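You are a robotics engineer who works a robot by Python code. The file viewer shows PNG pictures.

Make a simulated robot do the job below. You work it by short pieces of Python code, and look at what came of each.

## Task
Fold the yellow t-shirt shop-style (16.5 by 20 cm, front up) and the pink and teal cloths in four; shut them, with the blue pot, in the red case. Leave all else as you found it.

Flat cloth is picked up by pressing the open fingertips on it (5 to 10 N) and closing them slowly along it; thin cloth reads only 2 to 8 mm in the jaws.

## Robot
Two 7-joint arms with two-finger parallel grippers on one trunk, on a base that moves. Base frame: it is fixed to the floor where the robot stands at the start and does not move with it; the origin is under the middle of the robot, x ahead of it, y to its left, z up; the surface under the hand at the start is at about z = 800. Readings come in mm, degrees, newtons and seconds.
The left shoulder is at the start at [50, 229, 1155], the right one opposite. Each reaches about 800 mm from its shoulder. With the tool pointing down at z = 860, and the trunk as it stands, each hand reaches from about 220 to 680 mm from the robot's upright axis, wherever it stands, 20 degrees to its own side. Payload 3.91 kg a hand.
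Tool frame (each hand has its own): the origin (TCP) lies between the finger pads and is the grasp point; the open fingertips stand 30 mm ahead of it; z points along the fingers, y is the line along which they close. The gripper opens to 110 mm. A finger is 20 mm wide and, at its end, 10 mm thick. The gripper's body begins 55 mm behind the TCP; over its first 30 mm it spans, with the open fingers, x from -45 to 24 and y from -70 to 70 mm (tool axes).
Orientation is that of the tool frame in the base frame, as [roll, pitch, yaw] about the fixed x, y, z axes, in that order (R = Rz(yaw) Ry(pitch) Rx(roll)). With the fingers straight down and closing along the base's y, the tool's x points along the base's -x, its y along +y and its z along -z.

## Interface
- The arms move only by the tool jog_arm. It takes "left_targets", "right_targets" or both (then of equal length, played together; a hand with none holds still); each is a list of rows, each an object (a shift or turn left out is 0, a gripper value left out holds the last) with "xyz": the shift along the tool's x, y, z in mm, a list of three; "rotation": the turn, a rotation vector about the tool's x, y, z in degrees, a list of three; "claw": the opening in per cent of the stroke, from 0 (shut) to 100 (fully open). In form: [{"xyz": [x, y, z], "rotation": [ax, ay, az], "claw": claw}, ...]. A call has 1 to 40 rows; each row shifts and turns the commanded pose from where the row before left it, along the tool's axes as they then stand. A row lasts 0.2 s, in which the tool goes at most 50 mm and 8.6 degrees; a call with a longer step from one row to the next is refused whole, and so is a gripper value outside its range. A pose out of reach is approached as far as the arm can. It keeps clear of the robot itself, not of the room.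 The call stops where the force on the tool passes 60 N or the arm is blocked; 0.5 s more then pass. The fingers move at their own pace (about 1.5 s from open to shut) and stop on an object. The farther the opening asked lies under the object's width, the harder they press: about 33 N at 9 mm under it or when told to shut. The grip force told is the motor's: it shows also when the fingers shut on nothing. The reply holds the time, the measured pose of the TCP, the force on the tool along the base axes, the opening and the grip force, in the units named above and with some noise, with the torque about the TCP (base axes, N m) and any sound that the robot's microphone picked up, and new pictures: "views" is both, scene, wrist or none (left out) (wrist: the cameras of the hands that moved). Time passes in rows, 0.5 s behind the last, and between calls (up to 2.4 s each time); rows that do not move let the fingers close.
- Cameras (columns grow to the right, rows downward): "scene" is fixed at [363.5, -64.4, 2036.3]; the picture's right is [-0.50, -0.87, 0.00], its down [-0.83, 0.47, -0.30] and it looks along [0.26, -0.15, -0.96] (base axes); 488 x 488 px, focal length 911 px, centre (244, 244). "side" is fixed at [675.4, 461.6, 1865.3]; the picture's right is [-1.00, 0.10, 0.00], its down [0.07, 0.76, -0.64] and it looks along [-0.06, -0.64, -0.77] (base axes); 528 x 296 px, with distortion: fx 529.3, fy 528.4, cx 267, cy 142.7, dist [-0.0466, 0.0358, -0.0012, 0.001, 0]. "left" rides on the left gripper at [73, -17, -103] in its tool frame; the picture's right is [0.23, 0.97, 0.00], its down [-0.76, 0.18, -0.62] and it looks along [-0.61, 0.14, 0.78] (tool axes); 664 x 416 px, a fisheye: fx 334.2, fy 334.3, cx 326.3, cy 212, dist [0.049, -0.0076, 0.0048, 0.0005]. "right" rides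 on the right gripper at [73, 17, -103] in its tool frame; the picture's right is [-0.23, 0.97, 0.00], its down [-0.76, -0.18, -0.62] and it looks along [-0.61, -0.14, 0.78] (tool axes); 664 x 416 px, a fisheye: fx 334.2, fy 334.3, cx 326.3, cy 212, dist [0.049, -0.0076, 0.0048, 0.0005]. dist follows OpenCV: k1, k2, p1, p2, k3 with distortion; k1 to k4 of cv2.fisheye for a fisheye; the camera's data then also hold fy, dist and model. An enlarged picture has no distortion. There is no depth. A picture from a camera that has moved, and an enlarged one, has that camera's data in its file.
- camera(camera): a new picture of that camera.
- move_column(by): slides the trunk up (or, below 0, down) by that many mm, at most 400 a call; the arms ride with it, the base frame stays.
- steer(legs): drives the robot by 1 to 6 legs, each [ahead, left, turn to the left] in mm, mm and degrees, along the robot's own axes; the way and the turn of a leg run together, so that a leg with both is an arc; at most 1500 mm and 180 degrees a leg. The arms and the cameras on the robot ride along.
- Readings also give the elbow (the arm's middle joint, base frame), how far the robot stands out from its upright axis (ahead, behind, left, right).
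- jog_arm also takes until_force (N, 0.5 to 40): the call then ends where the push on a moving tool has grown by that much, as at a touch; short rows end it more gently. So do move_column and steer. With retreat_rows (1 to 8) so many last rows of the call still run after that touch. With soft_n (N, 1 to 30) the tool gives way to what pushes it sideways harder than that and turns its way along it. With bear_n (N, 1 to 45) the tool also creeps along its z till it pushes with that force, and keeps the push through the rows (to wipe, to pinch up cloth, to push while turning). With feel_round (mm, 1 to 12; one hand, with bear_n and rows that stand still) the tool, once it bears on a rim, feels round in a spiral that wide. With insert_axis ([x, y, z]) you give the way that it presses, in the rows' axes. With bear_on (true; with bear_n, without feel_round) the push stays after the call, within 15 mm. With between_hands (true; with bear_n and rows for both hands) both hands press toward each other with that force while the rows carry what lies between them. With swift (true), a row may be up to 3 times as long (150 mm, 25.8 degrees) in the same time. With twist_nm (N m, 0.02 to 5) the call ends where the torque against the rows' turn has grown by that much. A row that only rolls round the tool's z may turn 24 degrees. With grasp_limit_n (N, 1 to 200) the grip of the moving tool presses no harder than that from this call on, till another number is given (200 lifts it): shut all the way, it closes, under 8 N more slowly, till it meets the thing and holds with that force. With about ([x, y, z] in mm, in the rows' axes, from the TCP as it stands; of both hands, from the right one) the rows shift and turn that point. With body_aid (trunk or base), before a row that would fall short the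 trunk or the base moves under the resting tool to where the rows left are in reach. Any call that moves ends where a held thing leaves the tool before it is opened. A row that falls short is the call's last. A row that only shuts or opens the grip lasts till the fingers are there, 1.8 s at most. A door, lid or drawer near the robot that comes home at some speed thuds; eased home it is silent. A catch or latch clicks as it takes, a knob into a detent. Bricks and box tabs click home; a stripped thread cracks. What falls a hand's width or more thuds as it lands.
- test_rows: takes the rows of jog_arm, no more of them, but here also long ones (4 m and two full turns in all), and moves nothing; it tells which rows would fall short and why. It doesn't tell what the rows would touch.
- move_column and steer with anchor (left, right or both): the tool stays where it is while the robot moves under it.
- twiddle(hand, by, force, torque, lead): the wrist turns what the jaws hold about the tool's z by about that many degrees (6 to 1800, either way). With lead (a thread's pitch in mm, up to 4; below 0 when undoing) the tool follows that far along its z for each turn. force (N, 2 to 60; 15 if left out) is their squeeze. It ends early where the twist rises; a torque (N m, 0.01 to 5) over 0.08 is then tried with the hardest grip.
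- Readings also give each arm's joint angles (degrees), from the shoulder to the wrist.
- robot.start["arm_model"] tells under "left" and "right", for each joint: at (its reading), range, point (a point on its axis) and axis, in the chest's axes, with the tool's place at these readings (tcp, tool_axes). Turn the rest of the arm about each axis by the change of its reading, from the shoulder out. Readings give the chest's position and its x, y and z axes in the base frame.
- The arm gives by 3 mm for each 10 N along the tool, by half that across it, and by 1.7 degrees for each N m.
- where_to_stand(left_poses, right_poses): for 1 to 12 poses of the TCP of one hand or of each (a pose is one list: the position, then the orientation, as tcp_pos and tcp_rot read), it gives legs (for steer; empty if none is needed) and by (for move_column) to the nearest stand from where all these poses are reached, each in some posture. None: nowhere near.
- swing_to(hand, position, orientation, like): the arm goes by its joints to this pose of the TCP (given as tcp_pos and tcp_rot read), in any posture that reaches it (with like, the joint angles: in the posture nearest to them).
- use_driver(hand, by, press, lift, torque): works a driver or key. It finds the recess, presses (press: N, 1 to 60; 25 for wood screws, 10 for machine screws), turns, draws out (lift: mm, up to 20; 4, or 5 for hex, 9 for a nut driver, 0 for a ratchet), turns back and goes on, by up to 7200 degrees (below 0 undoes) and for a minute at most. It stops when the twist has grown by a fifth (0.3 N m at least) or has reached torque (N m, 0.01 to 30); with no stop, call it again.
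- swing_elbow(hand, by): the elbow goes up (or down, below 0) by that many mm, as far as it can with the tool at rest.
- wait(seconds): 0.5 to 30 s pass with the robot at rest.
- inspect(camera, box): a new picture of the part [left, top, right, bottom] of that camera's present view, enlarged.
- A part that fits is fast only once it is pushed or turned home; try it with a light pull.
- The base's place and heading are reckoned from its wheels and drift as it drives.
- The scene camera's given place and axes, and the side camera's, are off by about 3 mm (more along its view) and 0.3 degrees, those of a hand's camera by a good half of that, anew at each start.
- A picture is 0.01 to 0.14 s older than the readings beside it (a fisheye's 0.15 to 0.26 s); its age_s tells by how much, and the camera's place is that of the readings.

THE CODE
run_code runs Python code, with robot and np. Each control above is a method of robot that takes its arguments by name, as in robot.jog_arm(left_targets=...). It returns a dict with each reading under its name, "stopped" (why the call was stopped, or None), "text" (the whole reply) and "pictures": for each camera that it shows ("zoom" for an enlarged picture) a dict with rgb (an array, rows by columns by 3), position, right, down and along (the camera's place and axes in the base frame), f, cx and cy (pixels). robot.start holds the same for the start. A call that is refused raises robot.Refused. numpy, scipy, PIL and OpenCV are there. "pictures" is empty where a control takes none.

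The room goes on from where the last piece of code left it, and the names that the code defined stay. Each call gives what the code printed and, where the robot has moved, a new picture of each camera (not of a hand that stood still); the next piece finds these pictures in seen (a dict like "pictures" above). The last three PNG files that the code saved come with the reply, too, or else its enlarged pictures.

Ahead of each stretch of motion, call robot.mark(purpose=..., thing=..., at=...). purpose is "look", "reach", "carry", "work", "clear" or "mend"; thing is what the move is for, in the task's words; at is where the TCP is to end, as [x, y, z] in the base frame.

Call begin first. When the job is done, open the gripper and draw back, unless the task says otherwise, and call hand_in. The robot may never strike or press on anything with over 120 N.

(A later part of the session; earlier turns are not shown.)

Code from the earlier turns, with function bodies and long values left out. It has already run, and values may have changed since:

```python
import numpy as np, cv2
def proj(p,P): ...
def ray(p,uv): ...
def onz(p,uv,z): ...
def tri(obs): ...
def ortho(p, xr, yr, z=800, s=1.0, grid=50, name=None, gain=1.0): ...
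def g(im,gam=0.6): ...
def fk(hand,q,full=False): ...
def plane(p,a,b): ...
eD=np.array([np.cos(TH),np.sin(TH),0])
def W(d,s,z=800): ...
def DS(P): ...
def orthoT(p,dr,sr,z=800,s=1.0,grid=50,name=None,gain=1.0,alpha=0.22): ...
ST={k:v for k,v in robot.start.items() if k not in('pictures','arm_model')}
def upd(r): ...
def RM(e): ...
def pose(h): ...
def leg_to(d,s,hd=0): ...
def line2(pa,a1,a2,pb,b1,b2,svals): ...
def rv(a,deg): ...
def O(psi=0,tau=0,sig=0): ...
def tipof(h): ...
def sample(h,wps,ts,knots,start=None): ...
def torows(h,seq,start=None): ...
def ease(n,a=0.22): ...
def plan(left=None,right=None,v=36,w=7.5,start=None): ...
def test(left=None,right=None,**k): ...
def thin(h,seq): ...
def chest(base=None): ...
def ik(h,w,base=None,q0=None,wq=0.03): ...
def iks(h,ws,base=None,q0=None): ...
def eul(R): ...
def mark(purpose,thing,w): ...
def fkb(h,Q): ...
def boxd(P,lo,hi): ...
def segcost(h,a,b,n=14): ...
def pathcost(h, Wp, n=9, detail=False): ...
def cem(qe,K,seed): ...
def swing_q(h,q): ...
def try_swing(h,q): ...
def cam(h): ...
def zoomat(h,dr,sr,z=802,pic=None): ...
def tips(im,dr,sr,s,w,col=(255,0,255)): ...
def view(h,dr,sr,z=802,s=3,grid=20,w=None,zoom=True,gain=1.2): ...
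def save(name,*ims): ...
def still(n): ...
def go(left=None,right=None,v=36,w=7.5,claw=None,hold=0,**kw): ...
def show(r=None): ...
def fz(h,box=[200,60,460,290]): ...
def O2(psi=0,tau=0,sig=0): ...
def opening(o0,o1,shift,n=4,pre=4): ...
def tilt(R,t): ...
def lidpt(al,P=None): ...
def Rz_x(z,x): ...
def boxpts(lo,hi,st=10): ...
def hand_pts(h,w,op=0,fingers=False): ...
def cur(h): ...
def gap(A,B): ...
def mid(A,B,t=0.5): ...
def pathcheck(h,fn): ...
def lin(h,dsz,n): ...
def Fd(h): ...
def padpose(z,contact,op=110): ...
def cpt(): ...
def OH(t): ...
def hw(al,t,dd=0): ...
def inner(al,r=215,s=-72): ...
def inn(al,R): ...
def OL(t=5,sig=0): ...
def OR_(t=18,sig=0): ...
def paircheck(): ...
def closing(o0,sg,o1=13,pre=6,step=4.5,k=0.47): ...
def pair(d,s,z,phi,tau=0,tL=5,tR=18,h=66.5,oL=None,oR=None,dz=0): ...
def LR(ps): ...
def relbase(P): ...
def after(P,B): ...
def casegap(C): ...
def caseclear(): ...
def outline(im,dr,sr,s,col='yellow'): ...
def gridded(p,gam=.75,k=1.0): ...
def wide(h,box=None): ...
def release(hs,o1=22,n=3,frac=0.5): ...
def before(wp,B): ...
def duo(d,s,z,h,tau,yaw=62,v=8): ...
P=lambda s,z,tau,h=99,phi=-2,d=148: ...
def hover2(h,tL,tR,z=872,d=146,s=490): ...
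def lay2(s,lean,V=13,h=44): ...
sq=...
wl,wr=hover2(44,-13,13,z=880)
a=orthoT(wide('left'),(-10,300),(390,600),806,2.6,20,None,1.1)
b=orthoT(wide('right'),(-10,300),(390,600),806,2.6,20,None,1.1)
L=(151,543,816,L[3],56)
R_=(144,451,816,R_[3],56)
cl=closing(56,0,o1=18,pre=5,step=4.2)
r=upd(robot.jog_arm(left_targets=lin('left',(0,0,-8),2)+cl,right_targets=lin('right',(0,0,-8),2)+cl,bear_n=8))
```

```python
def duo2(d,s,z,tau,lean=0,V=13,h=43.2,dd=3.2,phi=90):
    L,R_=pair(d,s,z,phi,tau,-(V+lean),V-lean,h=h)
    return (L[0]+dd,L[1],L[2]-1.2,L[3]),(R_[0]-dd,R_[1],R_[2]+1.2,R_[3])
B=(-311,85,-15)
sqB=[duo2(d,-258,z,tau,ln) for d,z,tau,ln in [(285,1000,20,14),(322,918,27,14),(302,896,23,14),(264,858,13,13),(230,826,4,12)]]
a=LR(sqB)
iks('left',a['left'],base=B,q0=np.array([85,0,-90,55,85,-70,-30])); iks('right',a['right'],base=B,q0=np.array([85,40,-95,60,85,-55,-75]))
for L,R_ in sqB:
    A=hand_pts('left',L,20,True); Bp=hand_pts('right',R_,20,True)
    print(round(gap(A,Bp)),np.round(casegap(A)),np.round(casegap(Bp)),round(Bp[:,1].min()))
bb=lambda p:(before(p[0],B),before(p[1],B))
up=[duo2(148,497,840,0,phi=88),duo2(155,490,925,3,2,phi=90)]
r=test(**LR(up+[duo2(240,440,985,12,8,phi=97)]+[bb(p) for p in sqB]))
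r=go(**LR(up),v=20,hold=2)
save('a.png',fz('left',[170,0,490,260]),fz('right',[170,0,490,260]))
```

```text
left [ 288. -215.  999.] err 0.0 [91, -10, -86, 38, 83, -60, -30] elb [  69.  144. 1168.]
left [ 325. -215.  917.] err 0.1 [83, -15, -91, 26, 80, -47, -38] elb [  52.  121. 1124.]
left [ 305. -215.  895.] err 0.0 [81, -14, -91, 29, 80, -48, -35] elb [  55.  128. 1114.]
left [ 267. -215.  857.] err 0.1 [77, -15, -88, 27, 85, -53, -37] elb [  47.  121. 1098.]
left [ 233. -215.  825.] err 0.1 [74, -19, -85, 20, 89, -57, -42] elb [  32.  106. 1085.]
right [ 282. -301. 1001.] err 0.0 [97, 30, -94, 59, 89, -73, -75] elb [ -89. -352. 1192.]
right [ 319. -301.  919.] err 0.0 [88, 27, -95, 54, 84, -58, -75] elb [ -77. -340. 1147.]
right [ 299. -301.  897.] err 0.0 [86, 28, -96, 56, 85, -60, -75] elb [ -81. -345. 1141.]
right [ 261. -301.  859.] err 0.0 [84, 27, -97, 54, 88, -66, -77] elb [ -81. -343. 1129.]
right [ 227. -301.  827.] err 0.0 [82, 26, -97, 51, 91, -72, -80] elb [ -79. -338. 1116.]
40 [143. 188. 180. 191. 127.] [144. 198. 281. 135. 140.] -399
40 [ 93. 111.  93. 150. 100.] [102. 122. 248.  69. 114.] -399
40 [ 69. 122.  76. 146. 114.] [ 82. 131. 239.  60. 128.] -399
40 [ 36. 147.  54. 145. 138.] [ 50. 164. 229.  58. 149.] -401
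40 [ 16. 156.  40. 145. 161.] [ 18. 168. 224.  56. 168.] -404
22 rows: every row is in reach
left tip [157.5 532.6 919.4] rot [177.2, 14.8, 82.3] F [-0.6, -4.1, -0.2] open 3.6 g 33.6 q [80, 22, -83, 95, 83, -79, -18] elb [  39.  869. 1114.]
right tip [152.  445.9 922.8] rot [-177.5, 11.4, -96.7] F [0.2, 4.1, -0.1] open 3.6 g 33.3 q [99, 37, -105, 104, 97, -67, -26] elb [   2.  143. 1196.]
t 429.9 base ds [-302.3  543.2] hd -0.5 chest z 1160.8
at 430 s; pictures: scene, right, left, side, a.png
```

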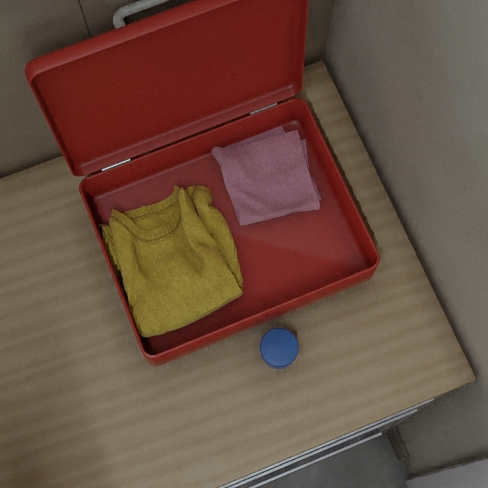

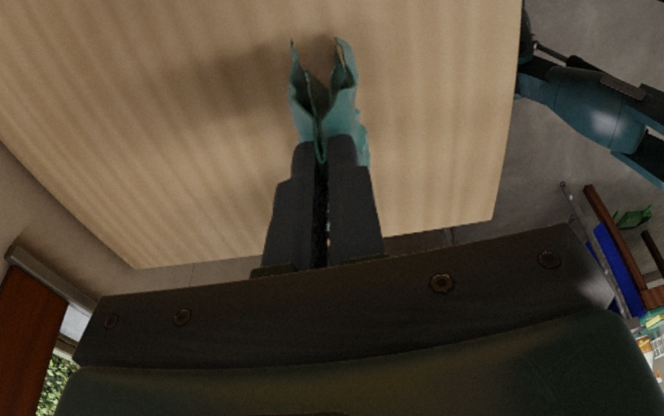

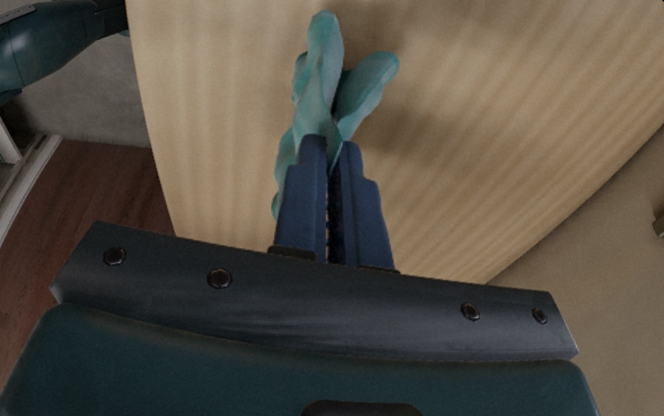

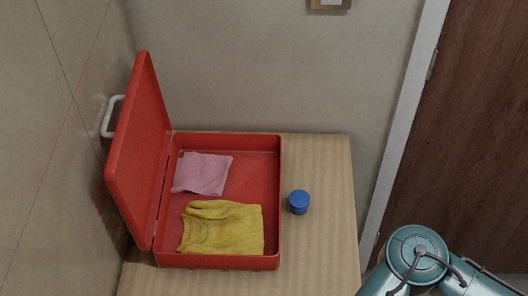

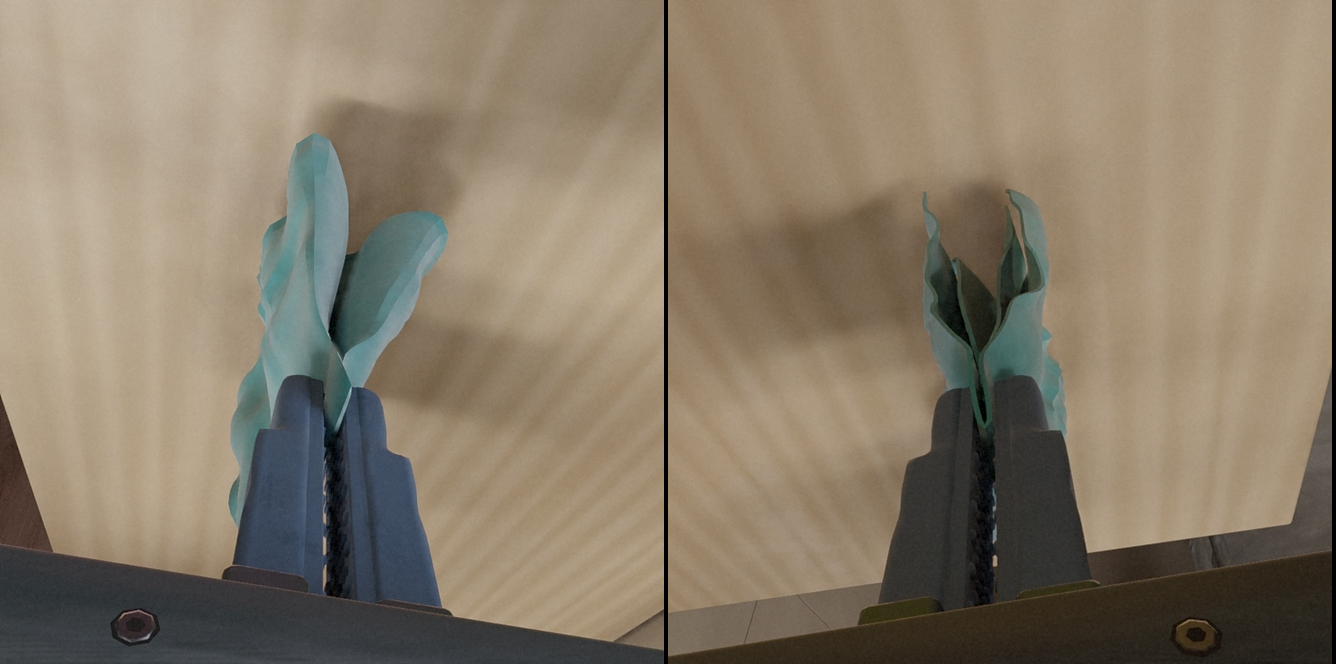

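```python
B=(-311,82,-15)
D2=lambda d,z,tau,ln=9,s=-250: duo2(d,s,z,tau,ln,h=42)
sqB=[D2(290,1000,20),D2(335,918,32),D2(312,897,27),D2(268,860,15),D2(230,826,4)]
a=LR(sqB)
iks('left',a['left'],base=B,q0=np.array([85,0,-90,55,85,-70,-30])); iks('right',a['right'],base=B,q0=np.array([85,40,-95,60,85,-55,-75]))
mid_=duo2(245,435,985,11,5,h=42,phi=97)
r=test(**LR([mid_]+[bb(p) for p in sqB]))
assert 'every row' in r['text']
mark('carry','teal cloth',sqB[0][0])
r=go(**LR([mid_,bb(sqB[0])]),v=30)
r=upd(robot.steer(legs=[leg_to(B[0],B[1]+4,B[2])])); show(r)
```

```text
left [ 293. -208.  999.] err 0.0 [92, -13, -87, 33, 84, -64, -32] elb [  60.  127. 1175.]
left [ 338. -208.  917.] err 0.1 [84, -17, -95, 24, 75, -47, -33] elb [  48.  111. 1126.]
left [ 315. -208.  896.] err 0.0 [82, -15, -94, 29, 76, -50, -31] elb [  52.  119. 1119.]
left [ 271. -208.  859.] err 0.0 [79, -15, -91, 28, 82, -55, -34] elb [  49.  118. 1103.]
left [ 233. -208.  825.] err 0.1 [75, -19, -87, 21, 88, -60, -39] elb [  35.  105. 1087.]
right [ 287. -292. 1001.] err 0.0 [95, 29, -91, 56, 93, -73, -78] elb [ -85. -351. 1187.]
right [ 332. -292.  919.] err 0.0 [85, 28, -92, 54, 87, -52, -79] elb [ -81. -347. 1137.]
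right [ 309. -292.  898.] err 0.0 [85, 29, -93, 56, 87, -55, -78] elb [ -86. -352. 1133.]
right [ 265. -292.  861.] err 0.0 [83, 28, -95, 55, 91, -64, -79] elb [ -85. -350. 1126.]
right [ 227. -292.  827.] err 0.0 [81, 26, -96, 51, 93, -72, -81] elb [ -80. -341. 1114.]
18 rows: every row is in reach
left tip [355.2 415.  998.6] rot [158.5, 20.6, 89.7] F [0.3, -1.5, -0.4] open 3.6 g 33.0 q [90, -15, -78, 31, 74, -67, -34] elb [  42.  674. 1163.]
right tip [ 370.7  331.6 1001.1] rot [-160.1, 3.6, -81.2] F [-0.7, 1.5, 0.0] open 3.6 g 33.1 q [98, 28, -97, 55, 98, -71, -79] elb [  24.  184. 1198.]
t 433.5 base ds [-302.3  543.2] hd -0.5 chest z 1160.7
left tip [ 297.8 -202.1  998.8] rot [158.6, 20.6, 75.8] F [0.0, -1.8, -0.5] open 3.6 g 32.8 q [90, -15, -78, 31, 74, -67, -33] elb [  56.  125. 1163.]
right tip [ 292.4 -287.  1001.3] rot [-160.1, 3.5, -95.1] F [0.2, 2.1, 0.2] open 3.6 g 33.3 q [98, 28, -97, 55, 98, -71, -79] elb [ -79. -346. 1198.]
t 438.2 base ds [-312.3   82.3] hd -14.3 chest z 1160.7
at 438 s; pictures: scene, right, left, side
```

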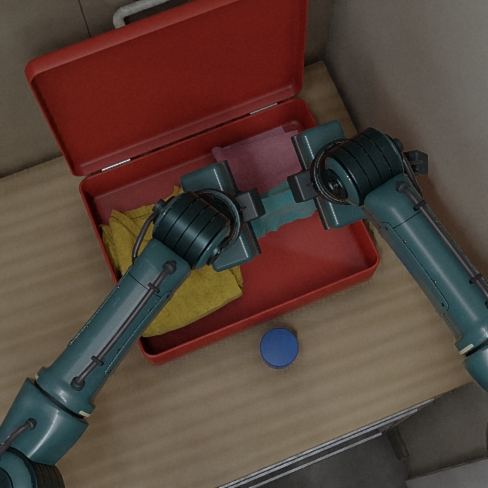

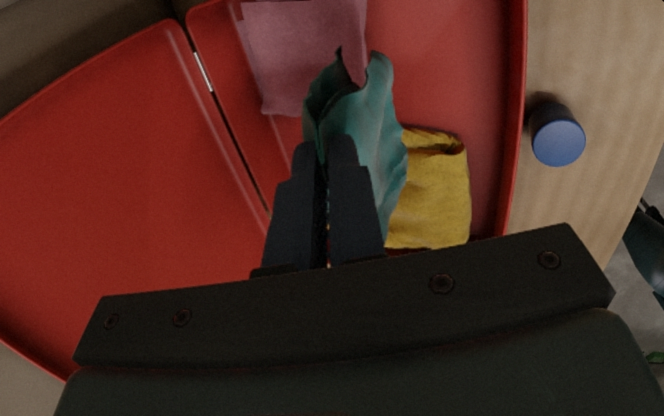

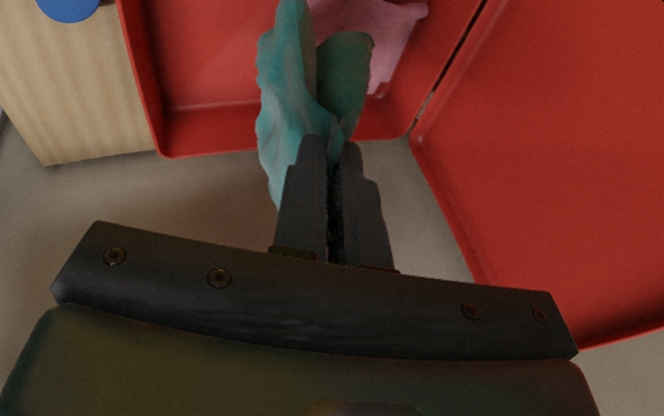

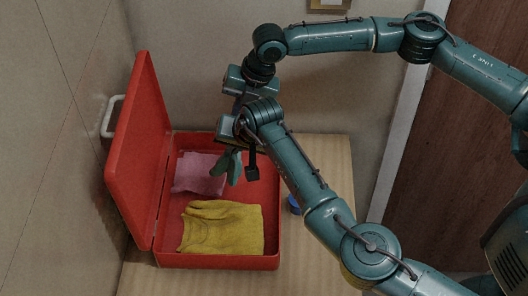

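```python
save('a.png',orthoT(wide('left'),(150,400),(-400,-120),872,2.2,20,None,1.4),orthoT(wide('right'),(150,400),(-400,-120),872,2.2,20,None,1.4))
save('b.png',g(zoomat('side',(220,400),(-330,-170),920)['rgb'],.8),g(zoomat('scene',(220,400),(-330,-170),920)['rgb'],.8))
r=test(**LR(sqB[1:]))
```

```text
9 rows: every row is in reach
at 439 s; pictures: scene, side, a.png, b.png
```

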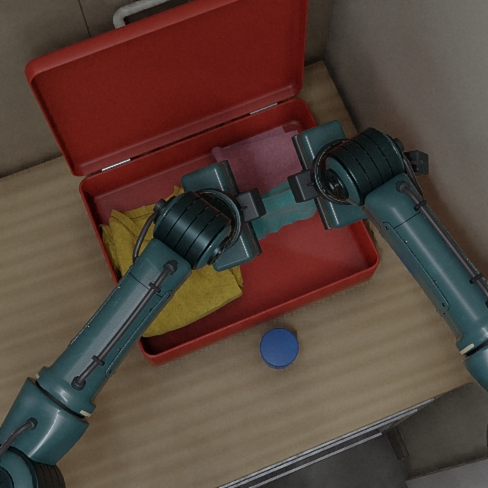

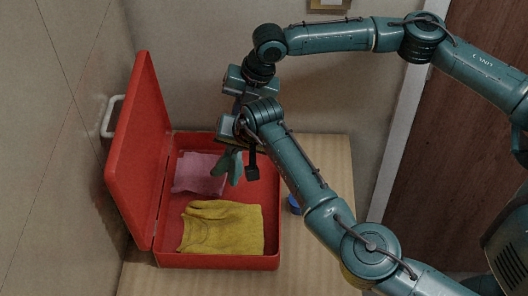

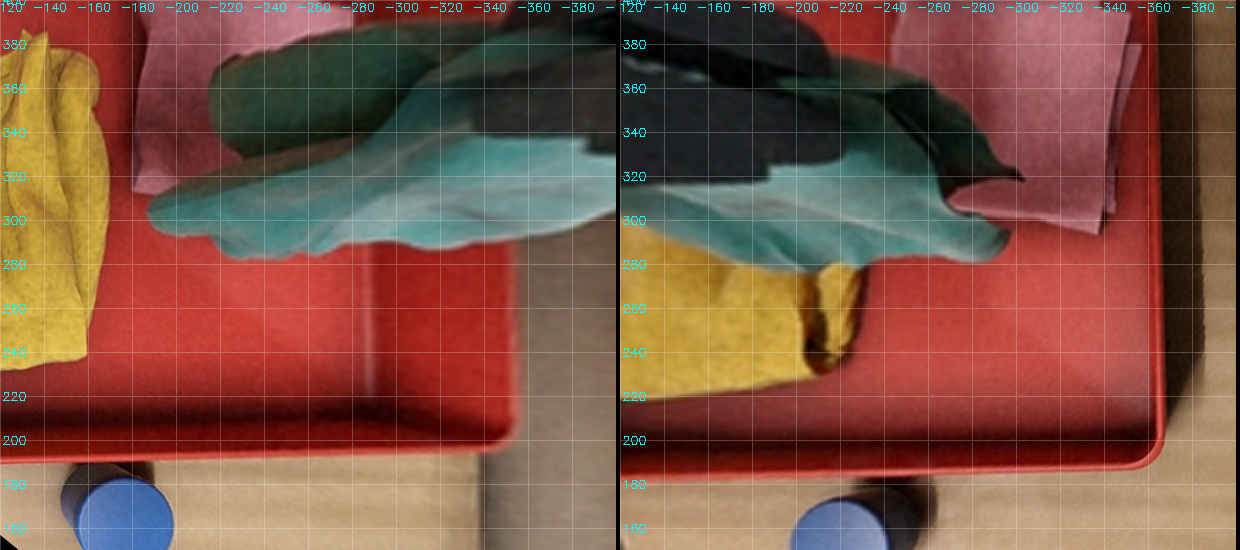

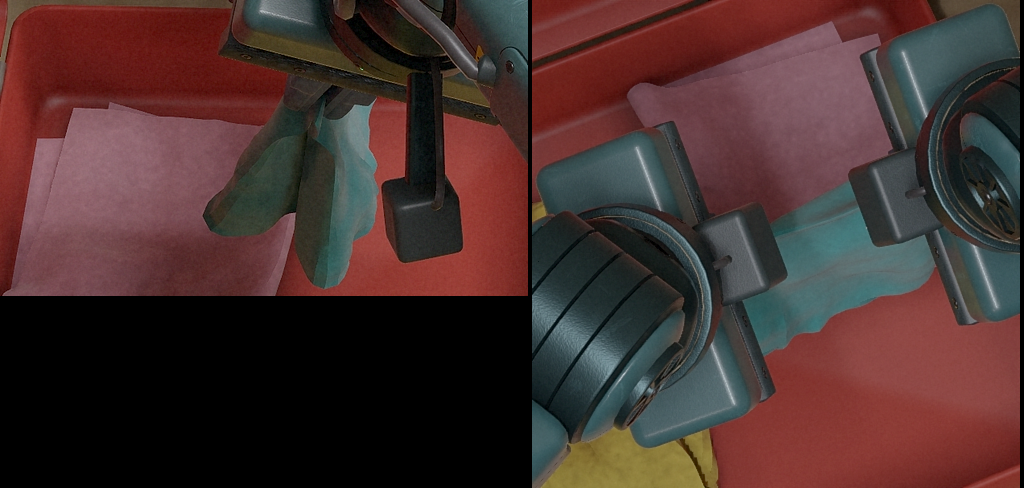

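```python
sq=[D2(325,965,28,s=-248),D2(341,922,33,s=-248),D2(320,900,28,s=-248),D2(278,864,17,s=-248)]
last=D2(239,828,5,s=-248)
r=test(**LR(sq+[last]))
assert 'every row' in r['text']
r=go(**LR(sq),v=15,hold=1)
save('a.png',fz('left',[170,0,490,260]),fz('right',[170,0,490,260]))
save('b.png',g(zoomat('side',(220,420),(-330,-170),840)['rgb'],.8),g(zoomat('scene',(220,420),(-330,-170),840)['rgb'],.8))
```

```text
9 rows: every row is in reach
left tip [ 280.7 -206.7  862.7] rot [161.8, 20.9, 76.2] F [-0.1, -0.6, 0.0] open 3.6 g 32.7 q [76, -18, -79, 24, 69, -57, -37] elb [  39.  111. 1094.]
right tip [ 274.7 -290.7  865.1] rot [-162.9, 4.1, -95.8] F [-0.1, 0.9, -0.1] open 3.6 g 33.1 q [86, 29, -100, 56, 94, -60, -78] elb [ -81. -350. 1136.]
t 442.6 base ds [-312.2   82.1] hd -14.3 chest z 1160.0
at 443 s; pictures: scene, right, left, side, a.png, b.png
```

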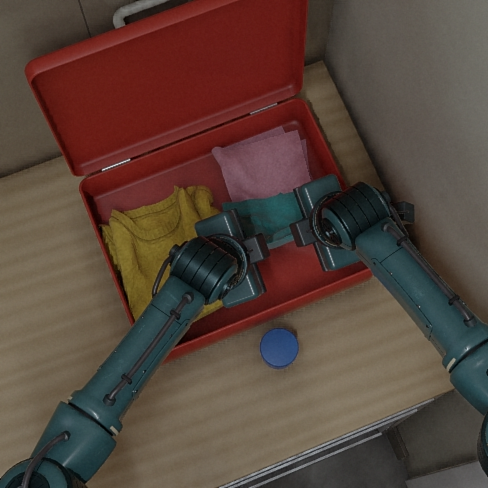

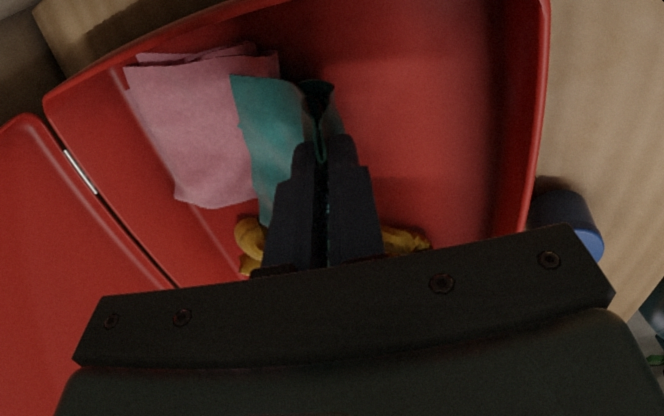

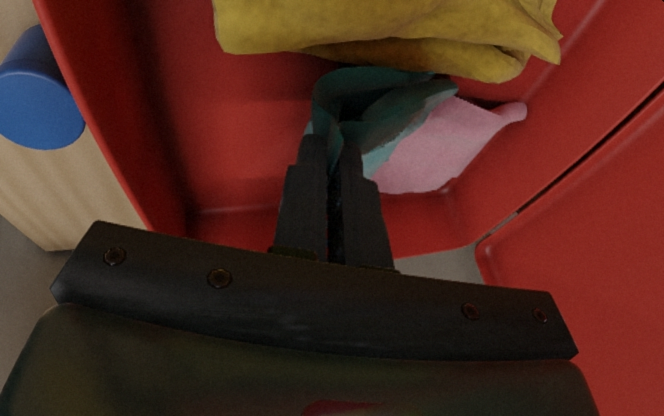

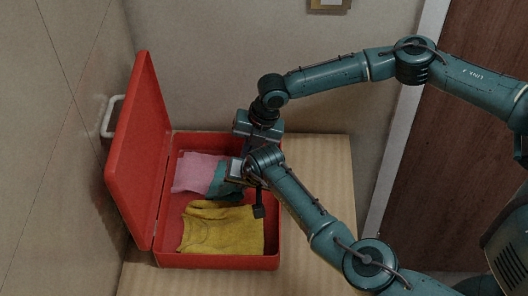

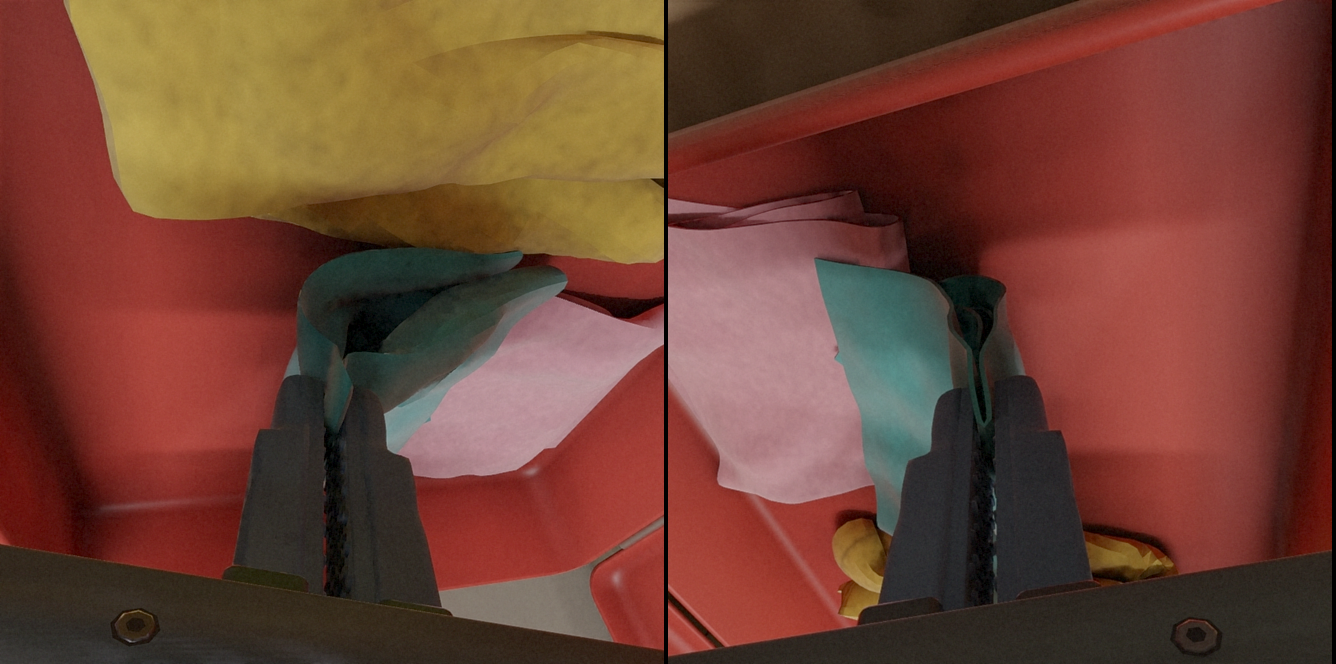

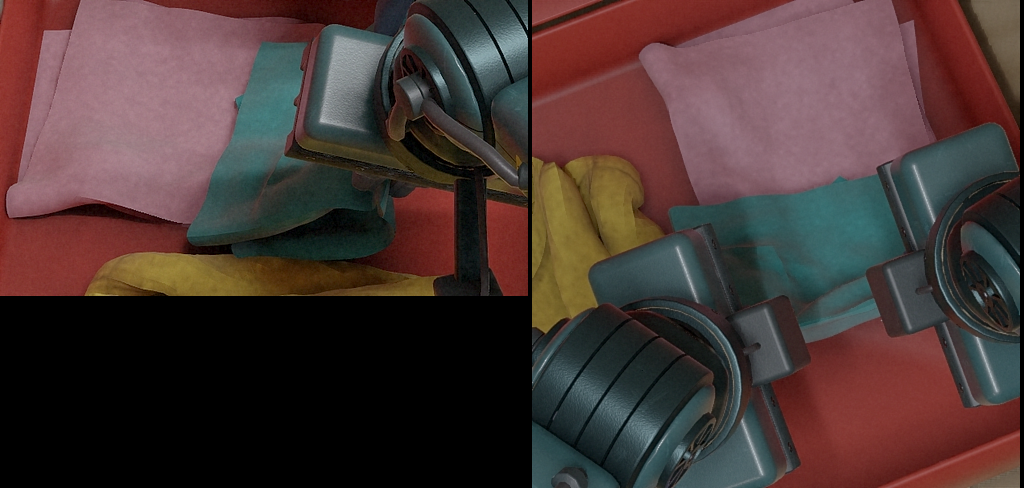

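```python
sq=[D2(256,843,10,s=-248),D2(237,825,3,s=-248)]
r=test(**LR(sq))
for L,R_ in sq:
    A=hand_pts('left',L,24,True)-[10,21,0]; Bp=hand_pts('right',R_,24,True)-[4,7,0]
    print(np.round(casegap(A)),np.round(casegap(Bp)))
assert 'every row' in r['text']
r=go(**LR(sq),v=12,hold=1,until_force=8)
save('a.png',fz('left',[170,0,490,260]),fz('right',[170,0,490,260]))
save('b.png',g(zoomat('side',(180,380),(-330,-170),830)['rgb'],.8),g(zoomat('scene',(180,380),(-350,-170),830)['rgb'],.8))
```

```text
3 rows: left hand would fall short: row 3 (row 3: joint 2 at its end (1 is at the shoulder); short by 10.0 mm and 3.0 degrees; the last pose is in reach with the trunk moved by -50.0 mm; with body_aid the robot looks for a place from which the rows are in reach)
[ 28. 155.  64. 133. 153.] [ 35. 163. 229.  60. 156.]
[ 13. 158.  57. 133. 163.] [ 19. 163. 225.  55. 164.]
Traceback (most recent call last):
  File "code160", line 6, in <module>
    assert 'every row' in r['text']
           ^^^^^^^^^^^^^^^^^^^^^^^^
AssertionError
at 443 s; pictures: scene, side
```

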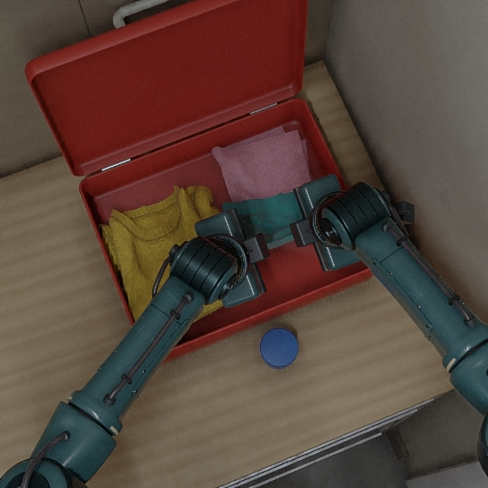

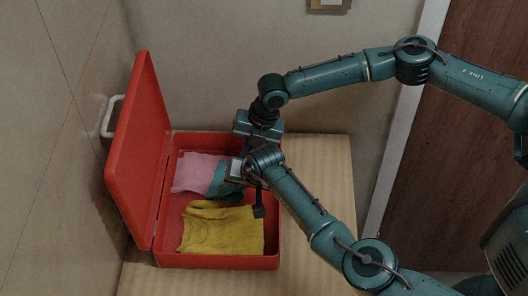

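```python
for ln,tau,z in [(11,5,827),(13,5,828),(14,6,829),(16,6,830)]:
    sq=[D2(256,844,11,ln=(9+ln)/2+.5,s=-248),D2(238,z,tau,ln=ln,s=-247)]
    r=test(**LR(sq))
    L,R_=sq[-1]; A=hand_pts('left',L,24,True)-[10,21,0]; Bp=hand_pts('right',R_,24,True)-[4,7,0]
    print(ln,np.round(casegap(A)),np.round(casegap(Bp)))
    if 'every row' in r['text']: break
assert 'every row' in r['text']
r=go(**LR(sq),v=12,hold=1,until_force=8)
save('a.png',fz('left',[170,0,490,260]),fz('right',[170,0,490,260]))
save('b.png',g(zoomat('side',(180,380),(-330,-170),830)['rgb'],.8),g(zoomat('scene',(180,380),(-350,-170),830)['rgb'],.8))
```

```text
3 rows: every row is in reach
11 [ 12. 160.  52. 134. 164.] [ 19. 166. 221.  59. 166.]
left tip [ 241.8 -203.9  825.3] rot [174.5, 23.8, 80.9] F [0.3, -1.5, -0.2] open 3.6 g 33.1 q [72, -18, -73, 22, 75, -60, -41] elb [  33.  113. 1076.]
right tip [ 235.3 -288.5  828.7] rot [-174.9, 1.9, -96.6] F [-0.1, 1.5, 0.2] open 3.3 g 32.4 q [84, 26, -102, 52, 95, -70, -78] elb [ -72. -338. 1124.]
t 446.1 base ds [-312.2   82.1] hd -14.3 chest z 1160.0
at 446 s; pictures: scene, right, left, side, a.png, b.png
```

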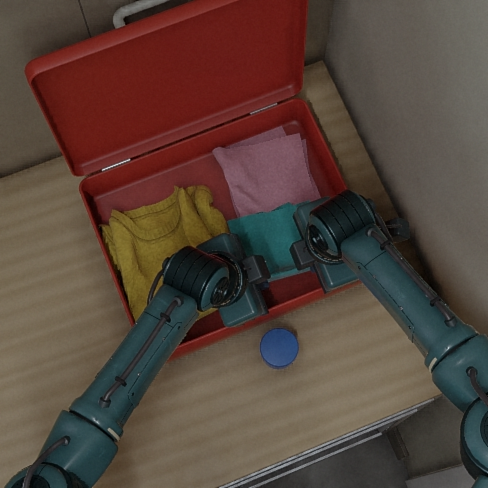

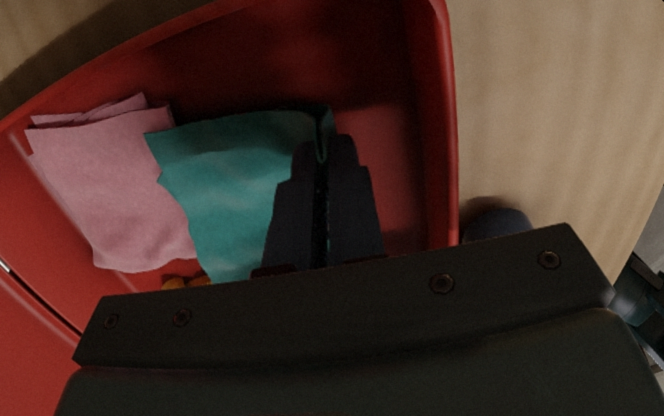

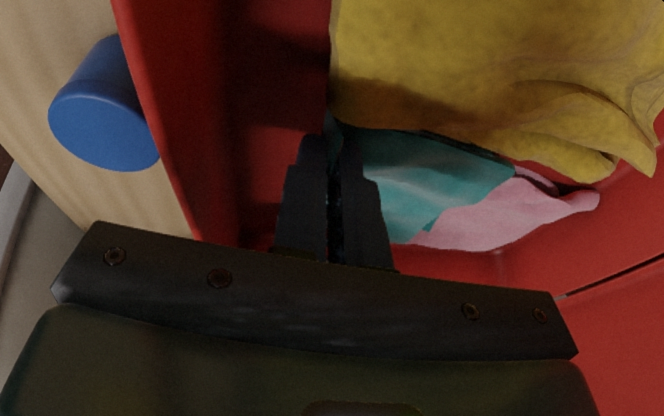

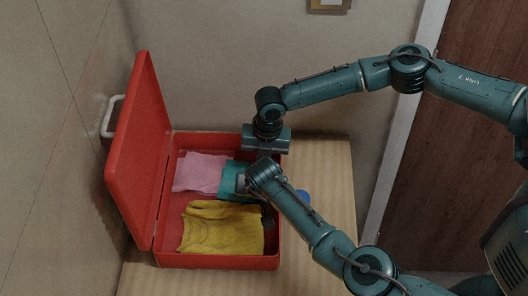

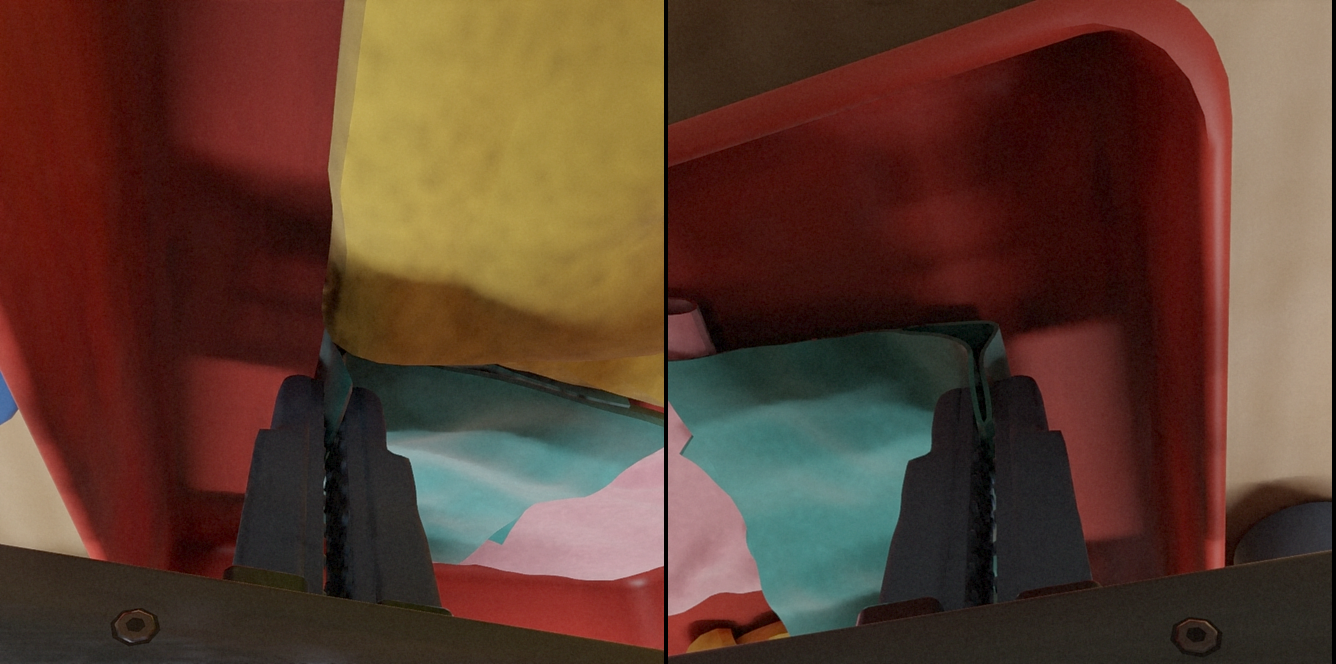

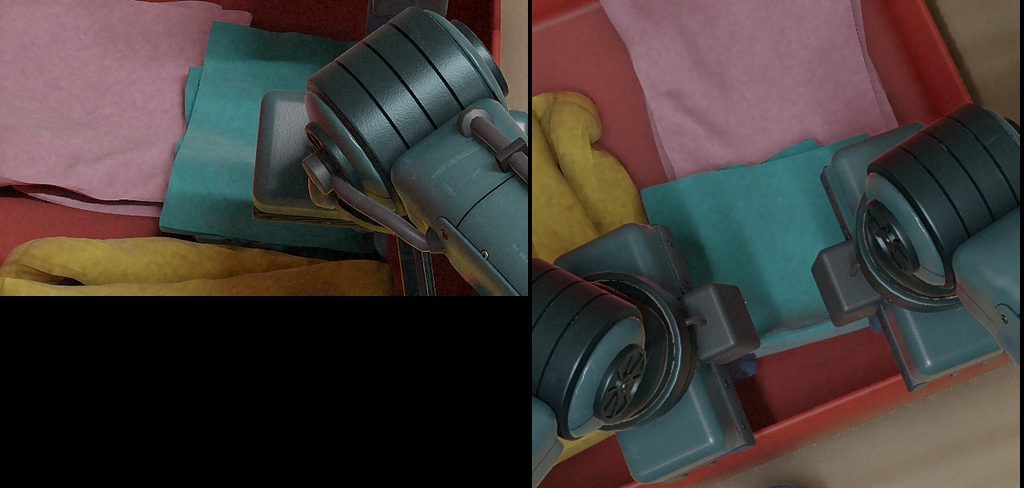

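```python
a={}
for h in('left','right'):
    R=pose(h)[1]; sg=-np.sign(R[:,1]@eD); a[h+'_targets']=opening(5,21,sg*8.5,n=3,pre=0)+still(2)
mark('clear','teal cloth',(225,-250,900))
r=upd(robot.jog_arm(**a)); show(r)
save('a.png',fz('left',[170,0,490,260]),fz('right',[170,0,490,260]))
```

```text
left tip [ 233.4 -203.8  824.9] rot [174.5, 23.8, 80.9] F [0.1, -0.3, 0.0] open 20.8 g 0.0 q [72, -15, -78, 29, 77, -60, -36] elb [  42.  126. 1072.]
right tip [ 227.  -287.9  827.6] rot [-175.0, 1.9, -96.6] F [-0.4, 0.6, -0.2] open 20.8 g 0.0 q [85, 28, -104, 56, 96, -68, -77] elb [ -77. -345. 1129.]
t 448.0 base ds [-312.2   82.1] hd -14.3 chest z 1160.5
at 448 s; pictures: scene, right, left, side, a.png
```

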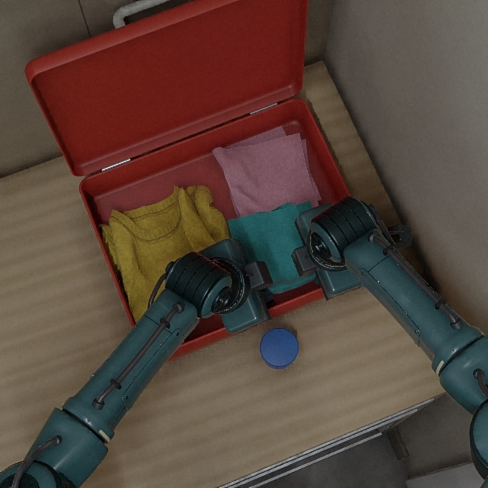

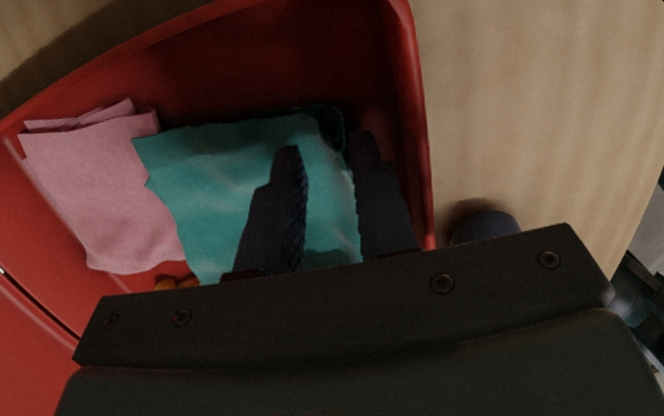

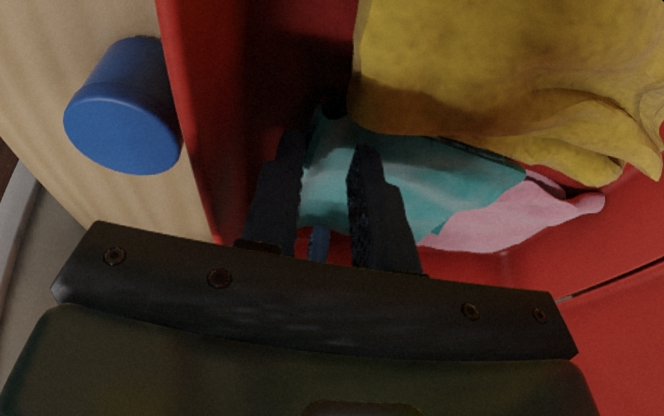

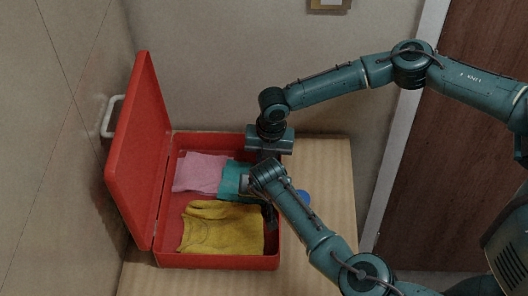

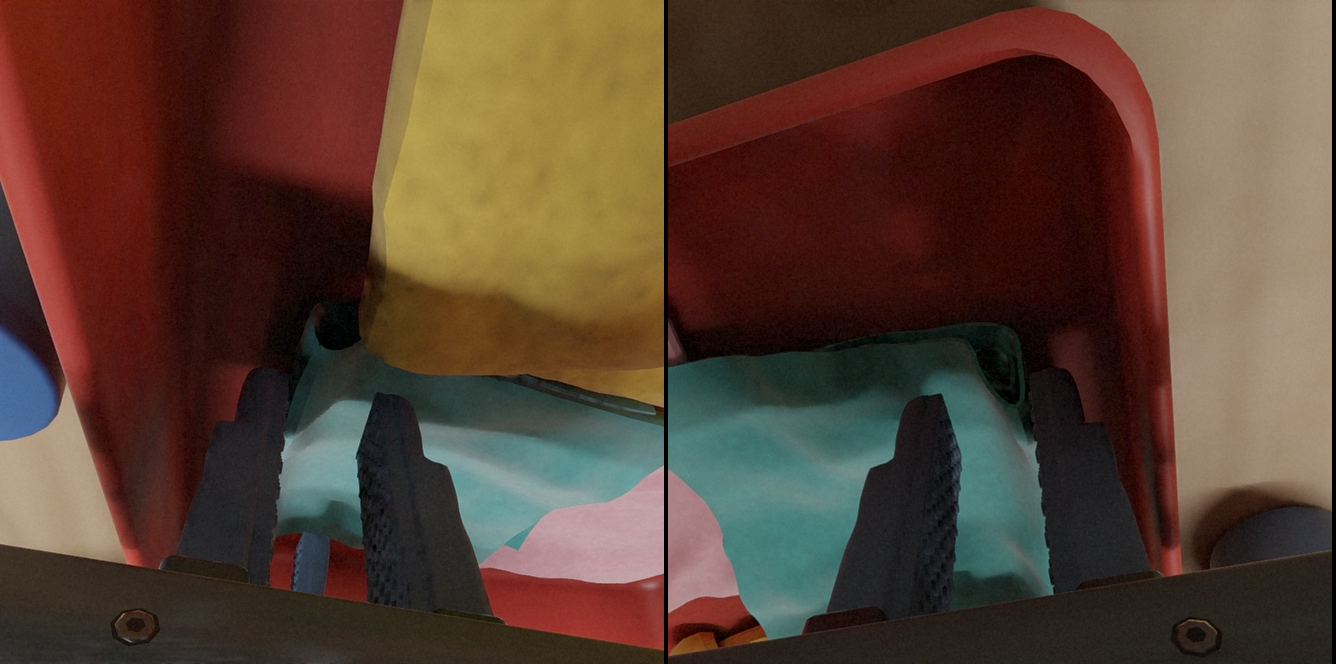

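```python
tl,tr=tipof('left'),tipof('right')
wl=[(tl[0]-3,tl[1]+2,862,None),(228,-170,920,None),(240,40,985,O(-70,12,-8),30)]
wr=[(tr[0]-3,tr[1],862,None),(240,-270,900,None),(255,-255,925,O(88,6),40)]
r=test(left=wl,right=wr); print(paircheck().min(0)); iks('right',[(255,-255,925,O(88,6))],q0=np.array(ST['right_joint angles']))
assert 'every row' in r['text']
r=go(left=wl,right=wr,v=26,hold=1)
save('a.png',orthoT(wide('right'),(170,470),(-390,-150),812,2.6,20,None,1.8),view('side',(170,470),(-390,-150),815,2.6,gain=1.4))
```

```text
12 rows: every row is in reach
[ 37.   0. 132.  26.  56.]
right [ 255 -255  925] err 0.0 [94, 23, -103, 55, 98, -77, -71] elb [ -59. -322. 1176.]
left tip [240.   40.4 983.9] rot [171.3, 11.9, 101.3] F [-0.2, -0.3, -0.1] open 30.0 g 0.0 q [85, 29, -76, 91, 76, -90, 3] elb [  98.  352. 1142.]
right tip [ 255.1 -255.4  924.7] rot [-174.1, 0.3, -99.0] F [-0.2, 0.5, -0.5] open 39.6 g 0.1 q [93, 23, -100, 54, 96, -78, -71] elb [ -59. -322. 1173.]
t 451.7 base ds [-312.2   82.1] hd -14.3 chest z 1162.5
at 452 s; pictures: scene, right, left, side, a.png
```

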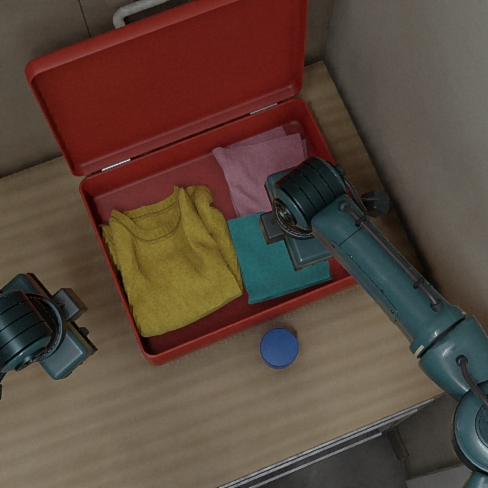

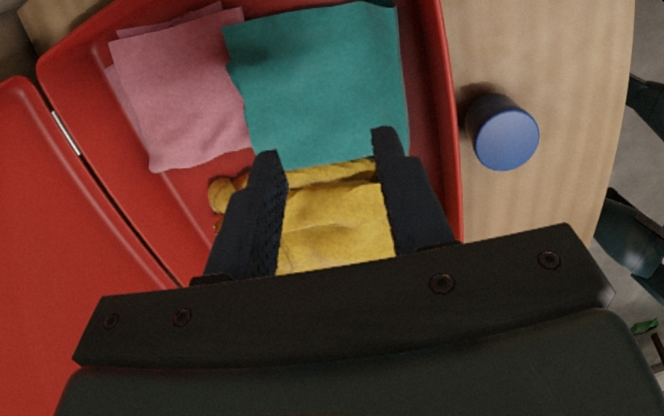

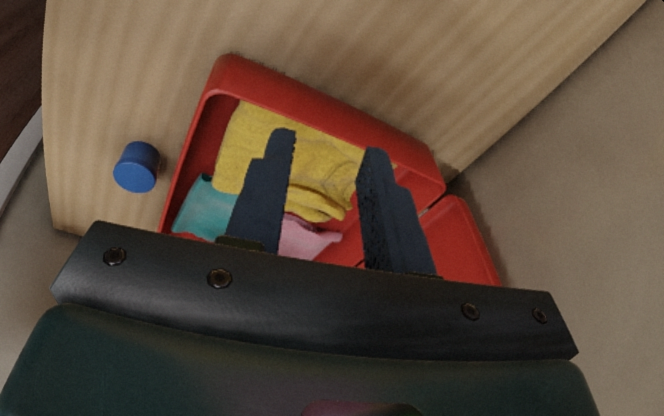

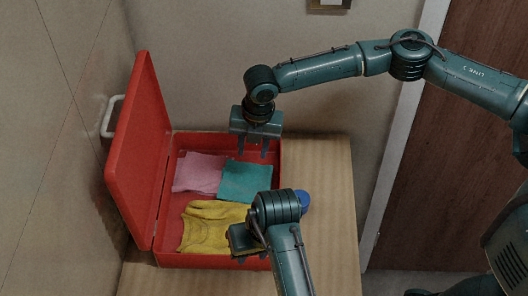

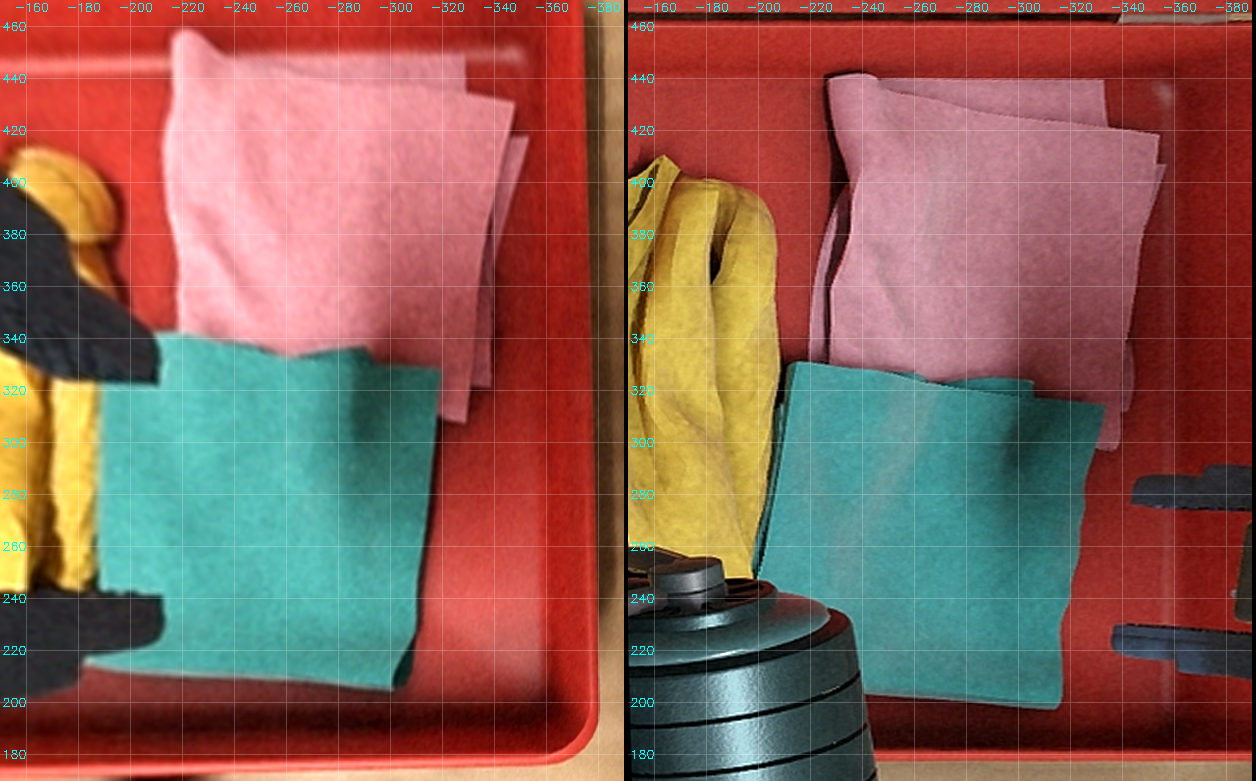

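```python
im=view('right',(90,200),(-260,-140),839,5,10,gain=1.3)
im2=view('scene',(90,200),(-260,-140),839,5,10,gain=1.3)
save('a.png',im,im2)
q0=np.array(ST['right_joint angles'])
for Rg in [O2(0,0),O2(-25,6),O2(-25,0)]:
    iks('right',[(143,-197,880,Rg),(143,-197,812,Rg),(200,-225,930,Rg),(266,-252,900,Rg),(266,-252,830,Rg)],q0=q0)
```

```text
right [ 143 -197  880] err 0.1 [93, 33, -106, 88, 93, -76, 40] elb [ -94. -367. 1172.]
right [ 143 -197  812] err 0.1 [84, 31, -105, 83, 87, -71, 39] elb [ -90. -360. 1129.]
right [ 200 -225  930] err 0.0 [98, 27, -106, 70, 101, -81, 27] elb [ -74. -341. 1194.]
right [ 266 -252  900] err 0.0 [89, 12, -102, 34, 100, -83, 8] elb [ -32. -272. 1155.]
right [ 266 -252  830] err 0.0 [82, 8, -102, 26, 98, -77, 4] elb [ -28. -250. 1114.]
right [ 143 -197  880] err 0.1 [89, 36, -100, 94, 83, -77, 70] elb [-104. -377. 1154.]
right [ 143 -197  812] err 0.1 [78, 34, -97, 90, 74, -74, 69] elb [-105. -370. 1106.]
right [ 200 -225  930] err 0.1 [97, 30, -105, 77, 94, -78, 57] elb [ -84. -354. 1193.]
right [ 266 -252  900] err 0.1 [91, 18, -104, 49, 96, -76, 41] elb [ -46. -301. 1165.]
right [ 266 -252  830] err 0.1 [84, 15, -105, 43, 94, -70, 39] elb [ -42. -288. 1126.]
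right [ 143 -197  880] err 0.1 [94, 33, -107, 88, 94, -75, 64] elb [ -94. -366. 1175.]
right [ 143 -197  812] err 0.1 [84, 31, -105, 83, 87, -72, 64] elb [ -91. -360. 1128.]
right [ 200 -225  930] err 0.1 [99, 26, -108, 70, 102, -80, 52] elb [ -74. -340. 1199.]
right [ 266 -252  900] err 0.0 [90, 12, -103, 34, 101, -82, 33] elb [ -32. -272. 1156.]
right [ 266 -252  830] err 0.0 [82, 8, -103, 26, 99, -77, 28] elb [ -28. -250. 1115.]
at 452 s; pictures: a.png
```

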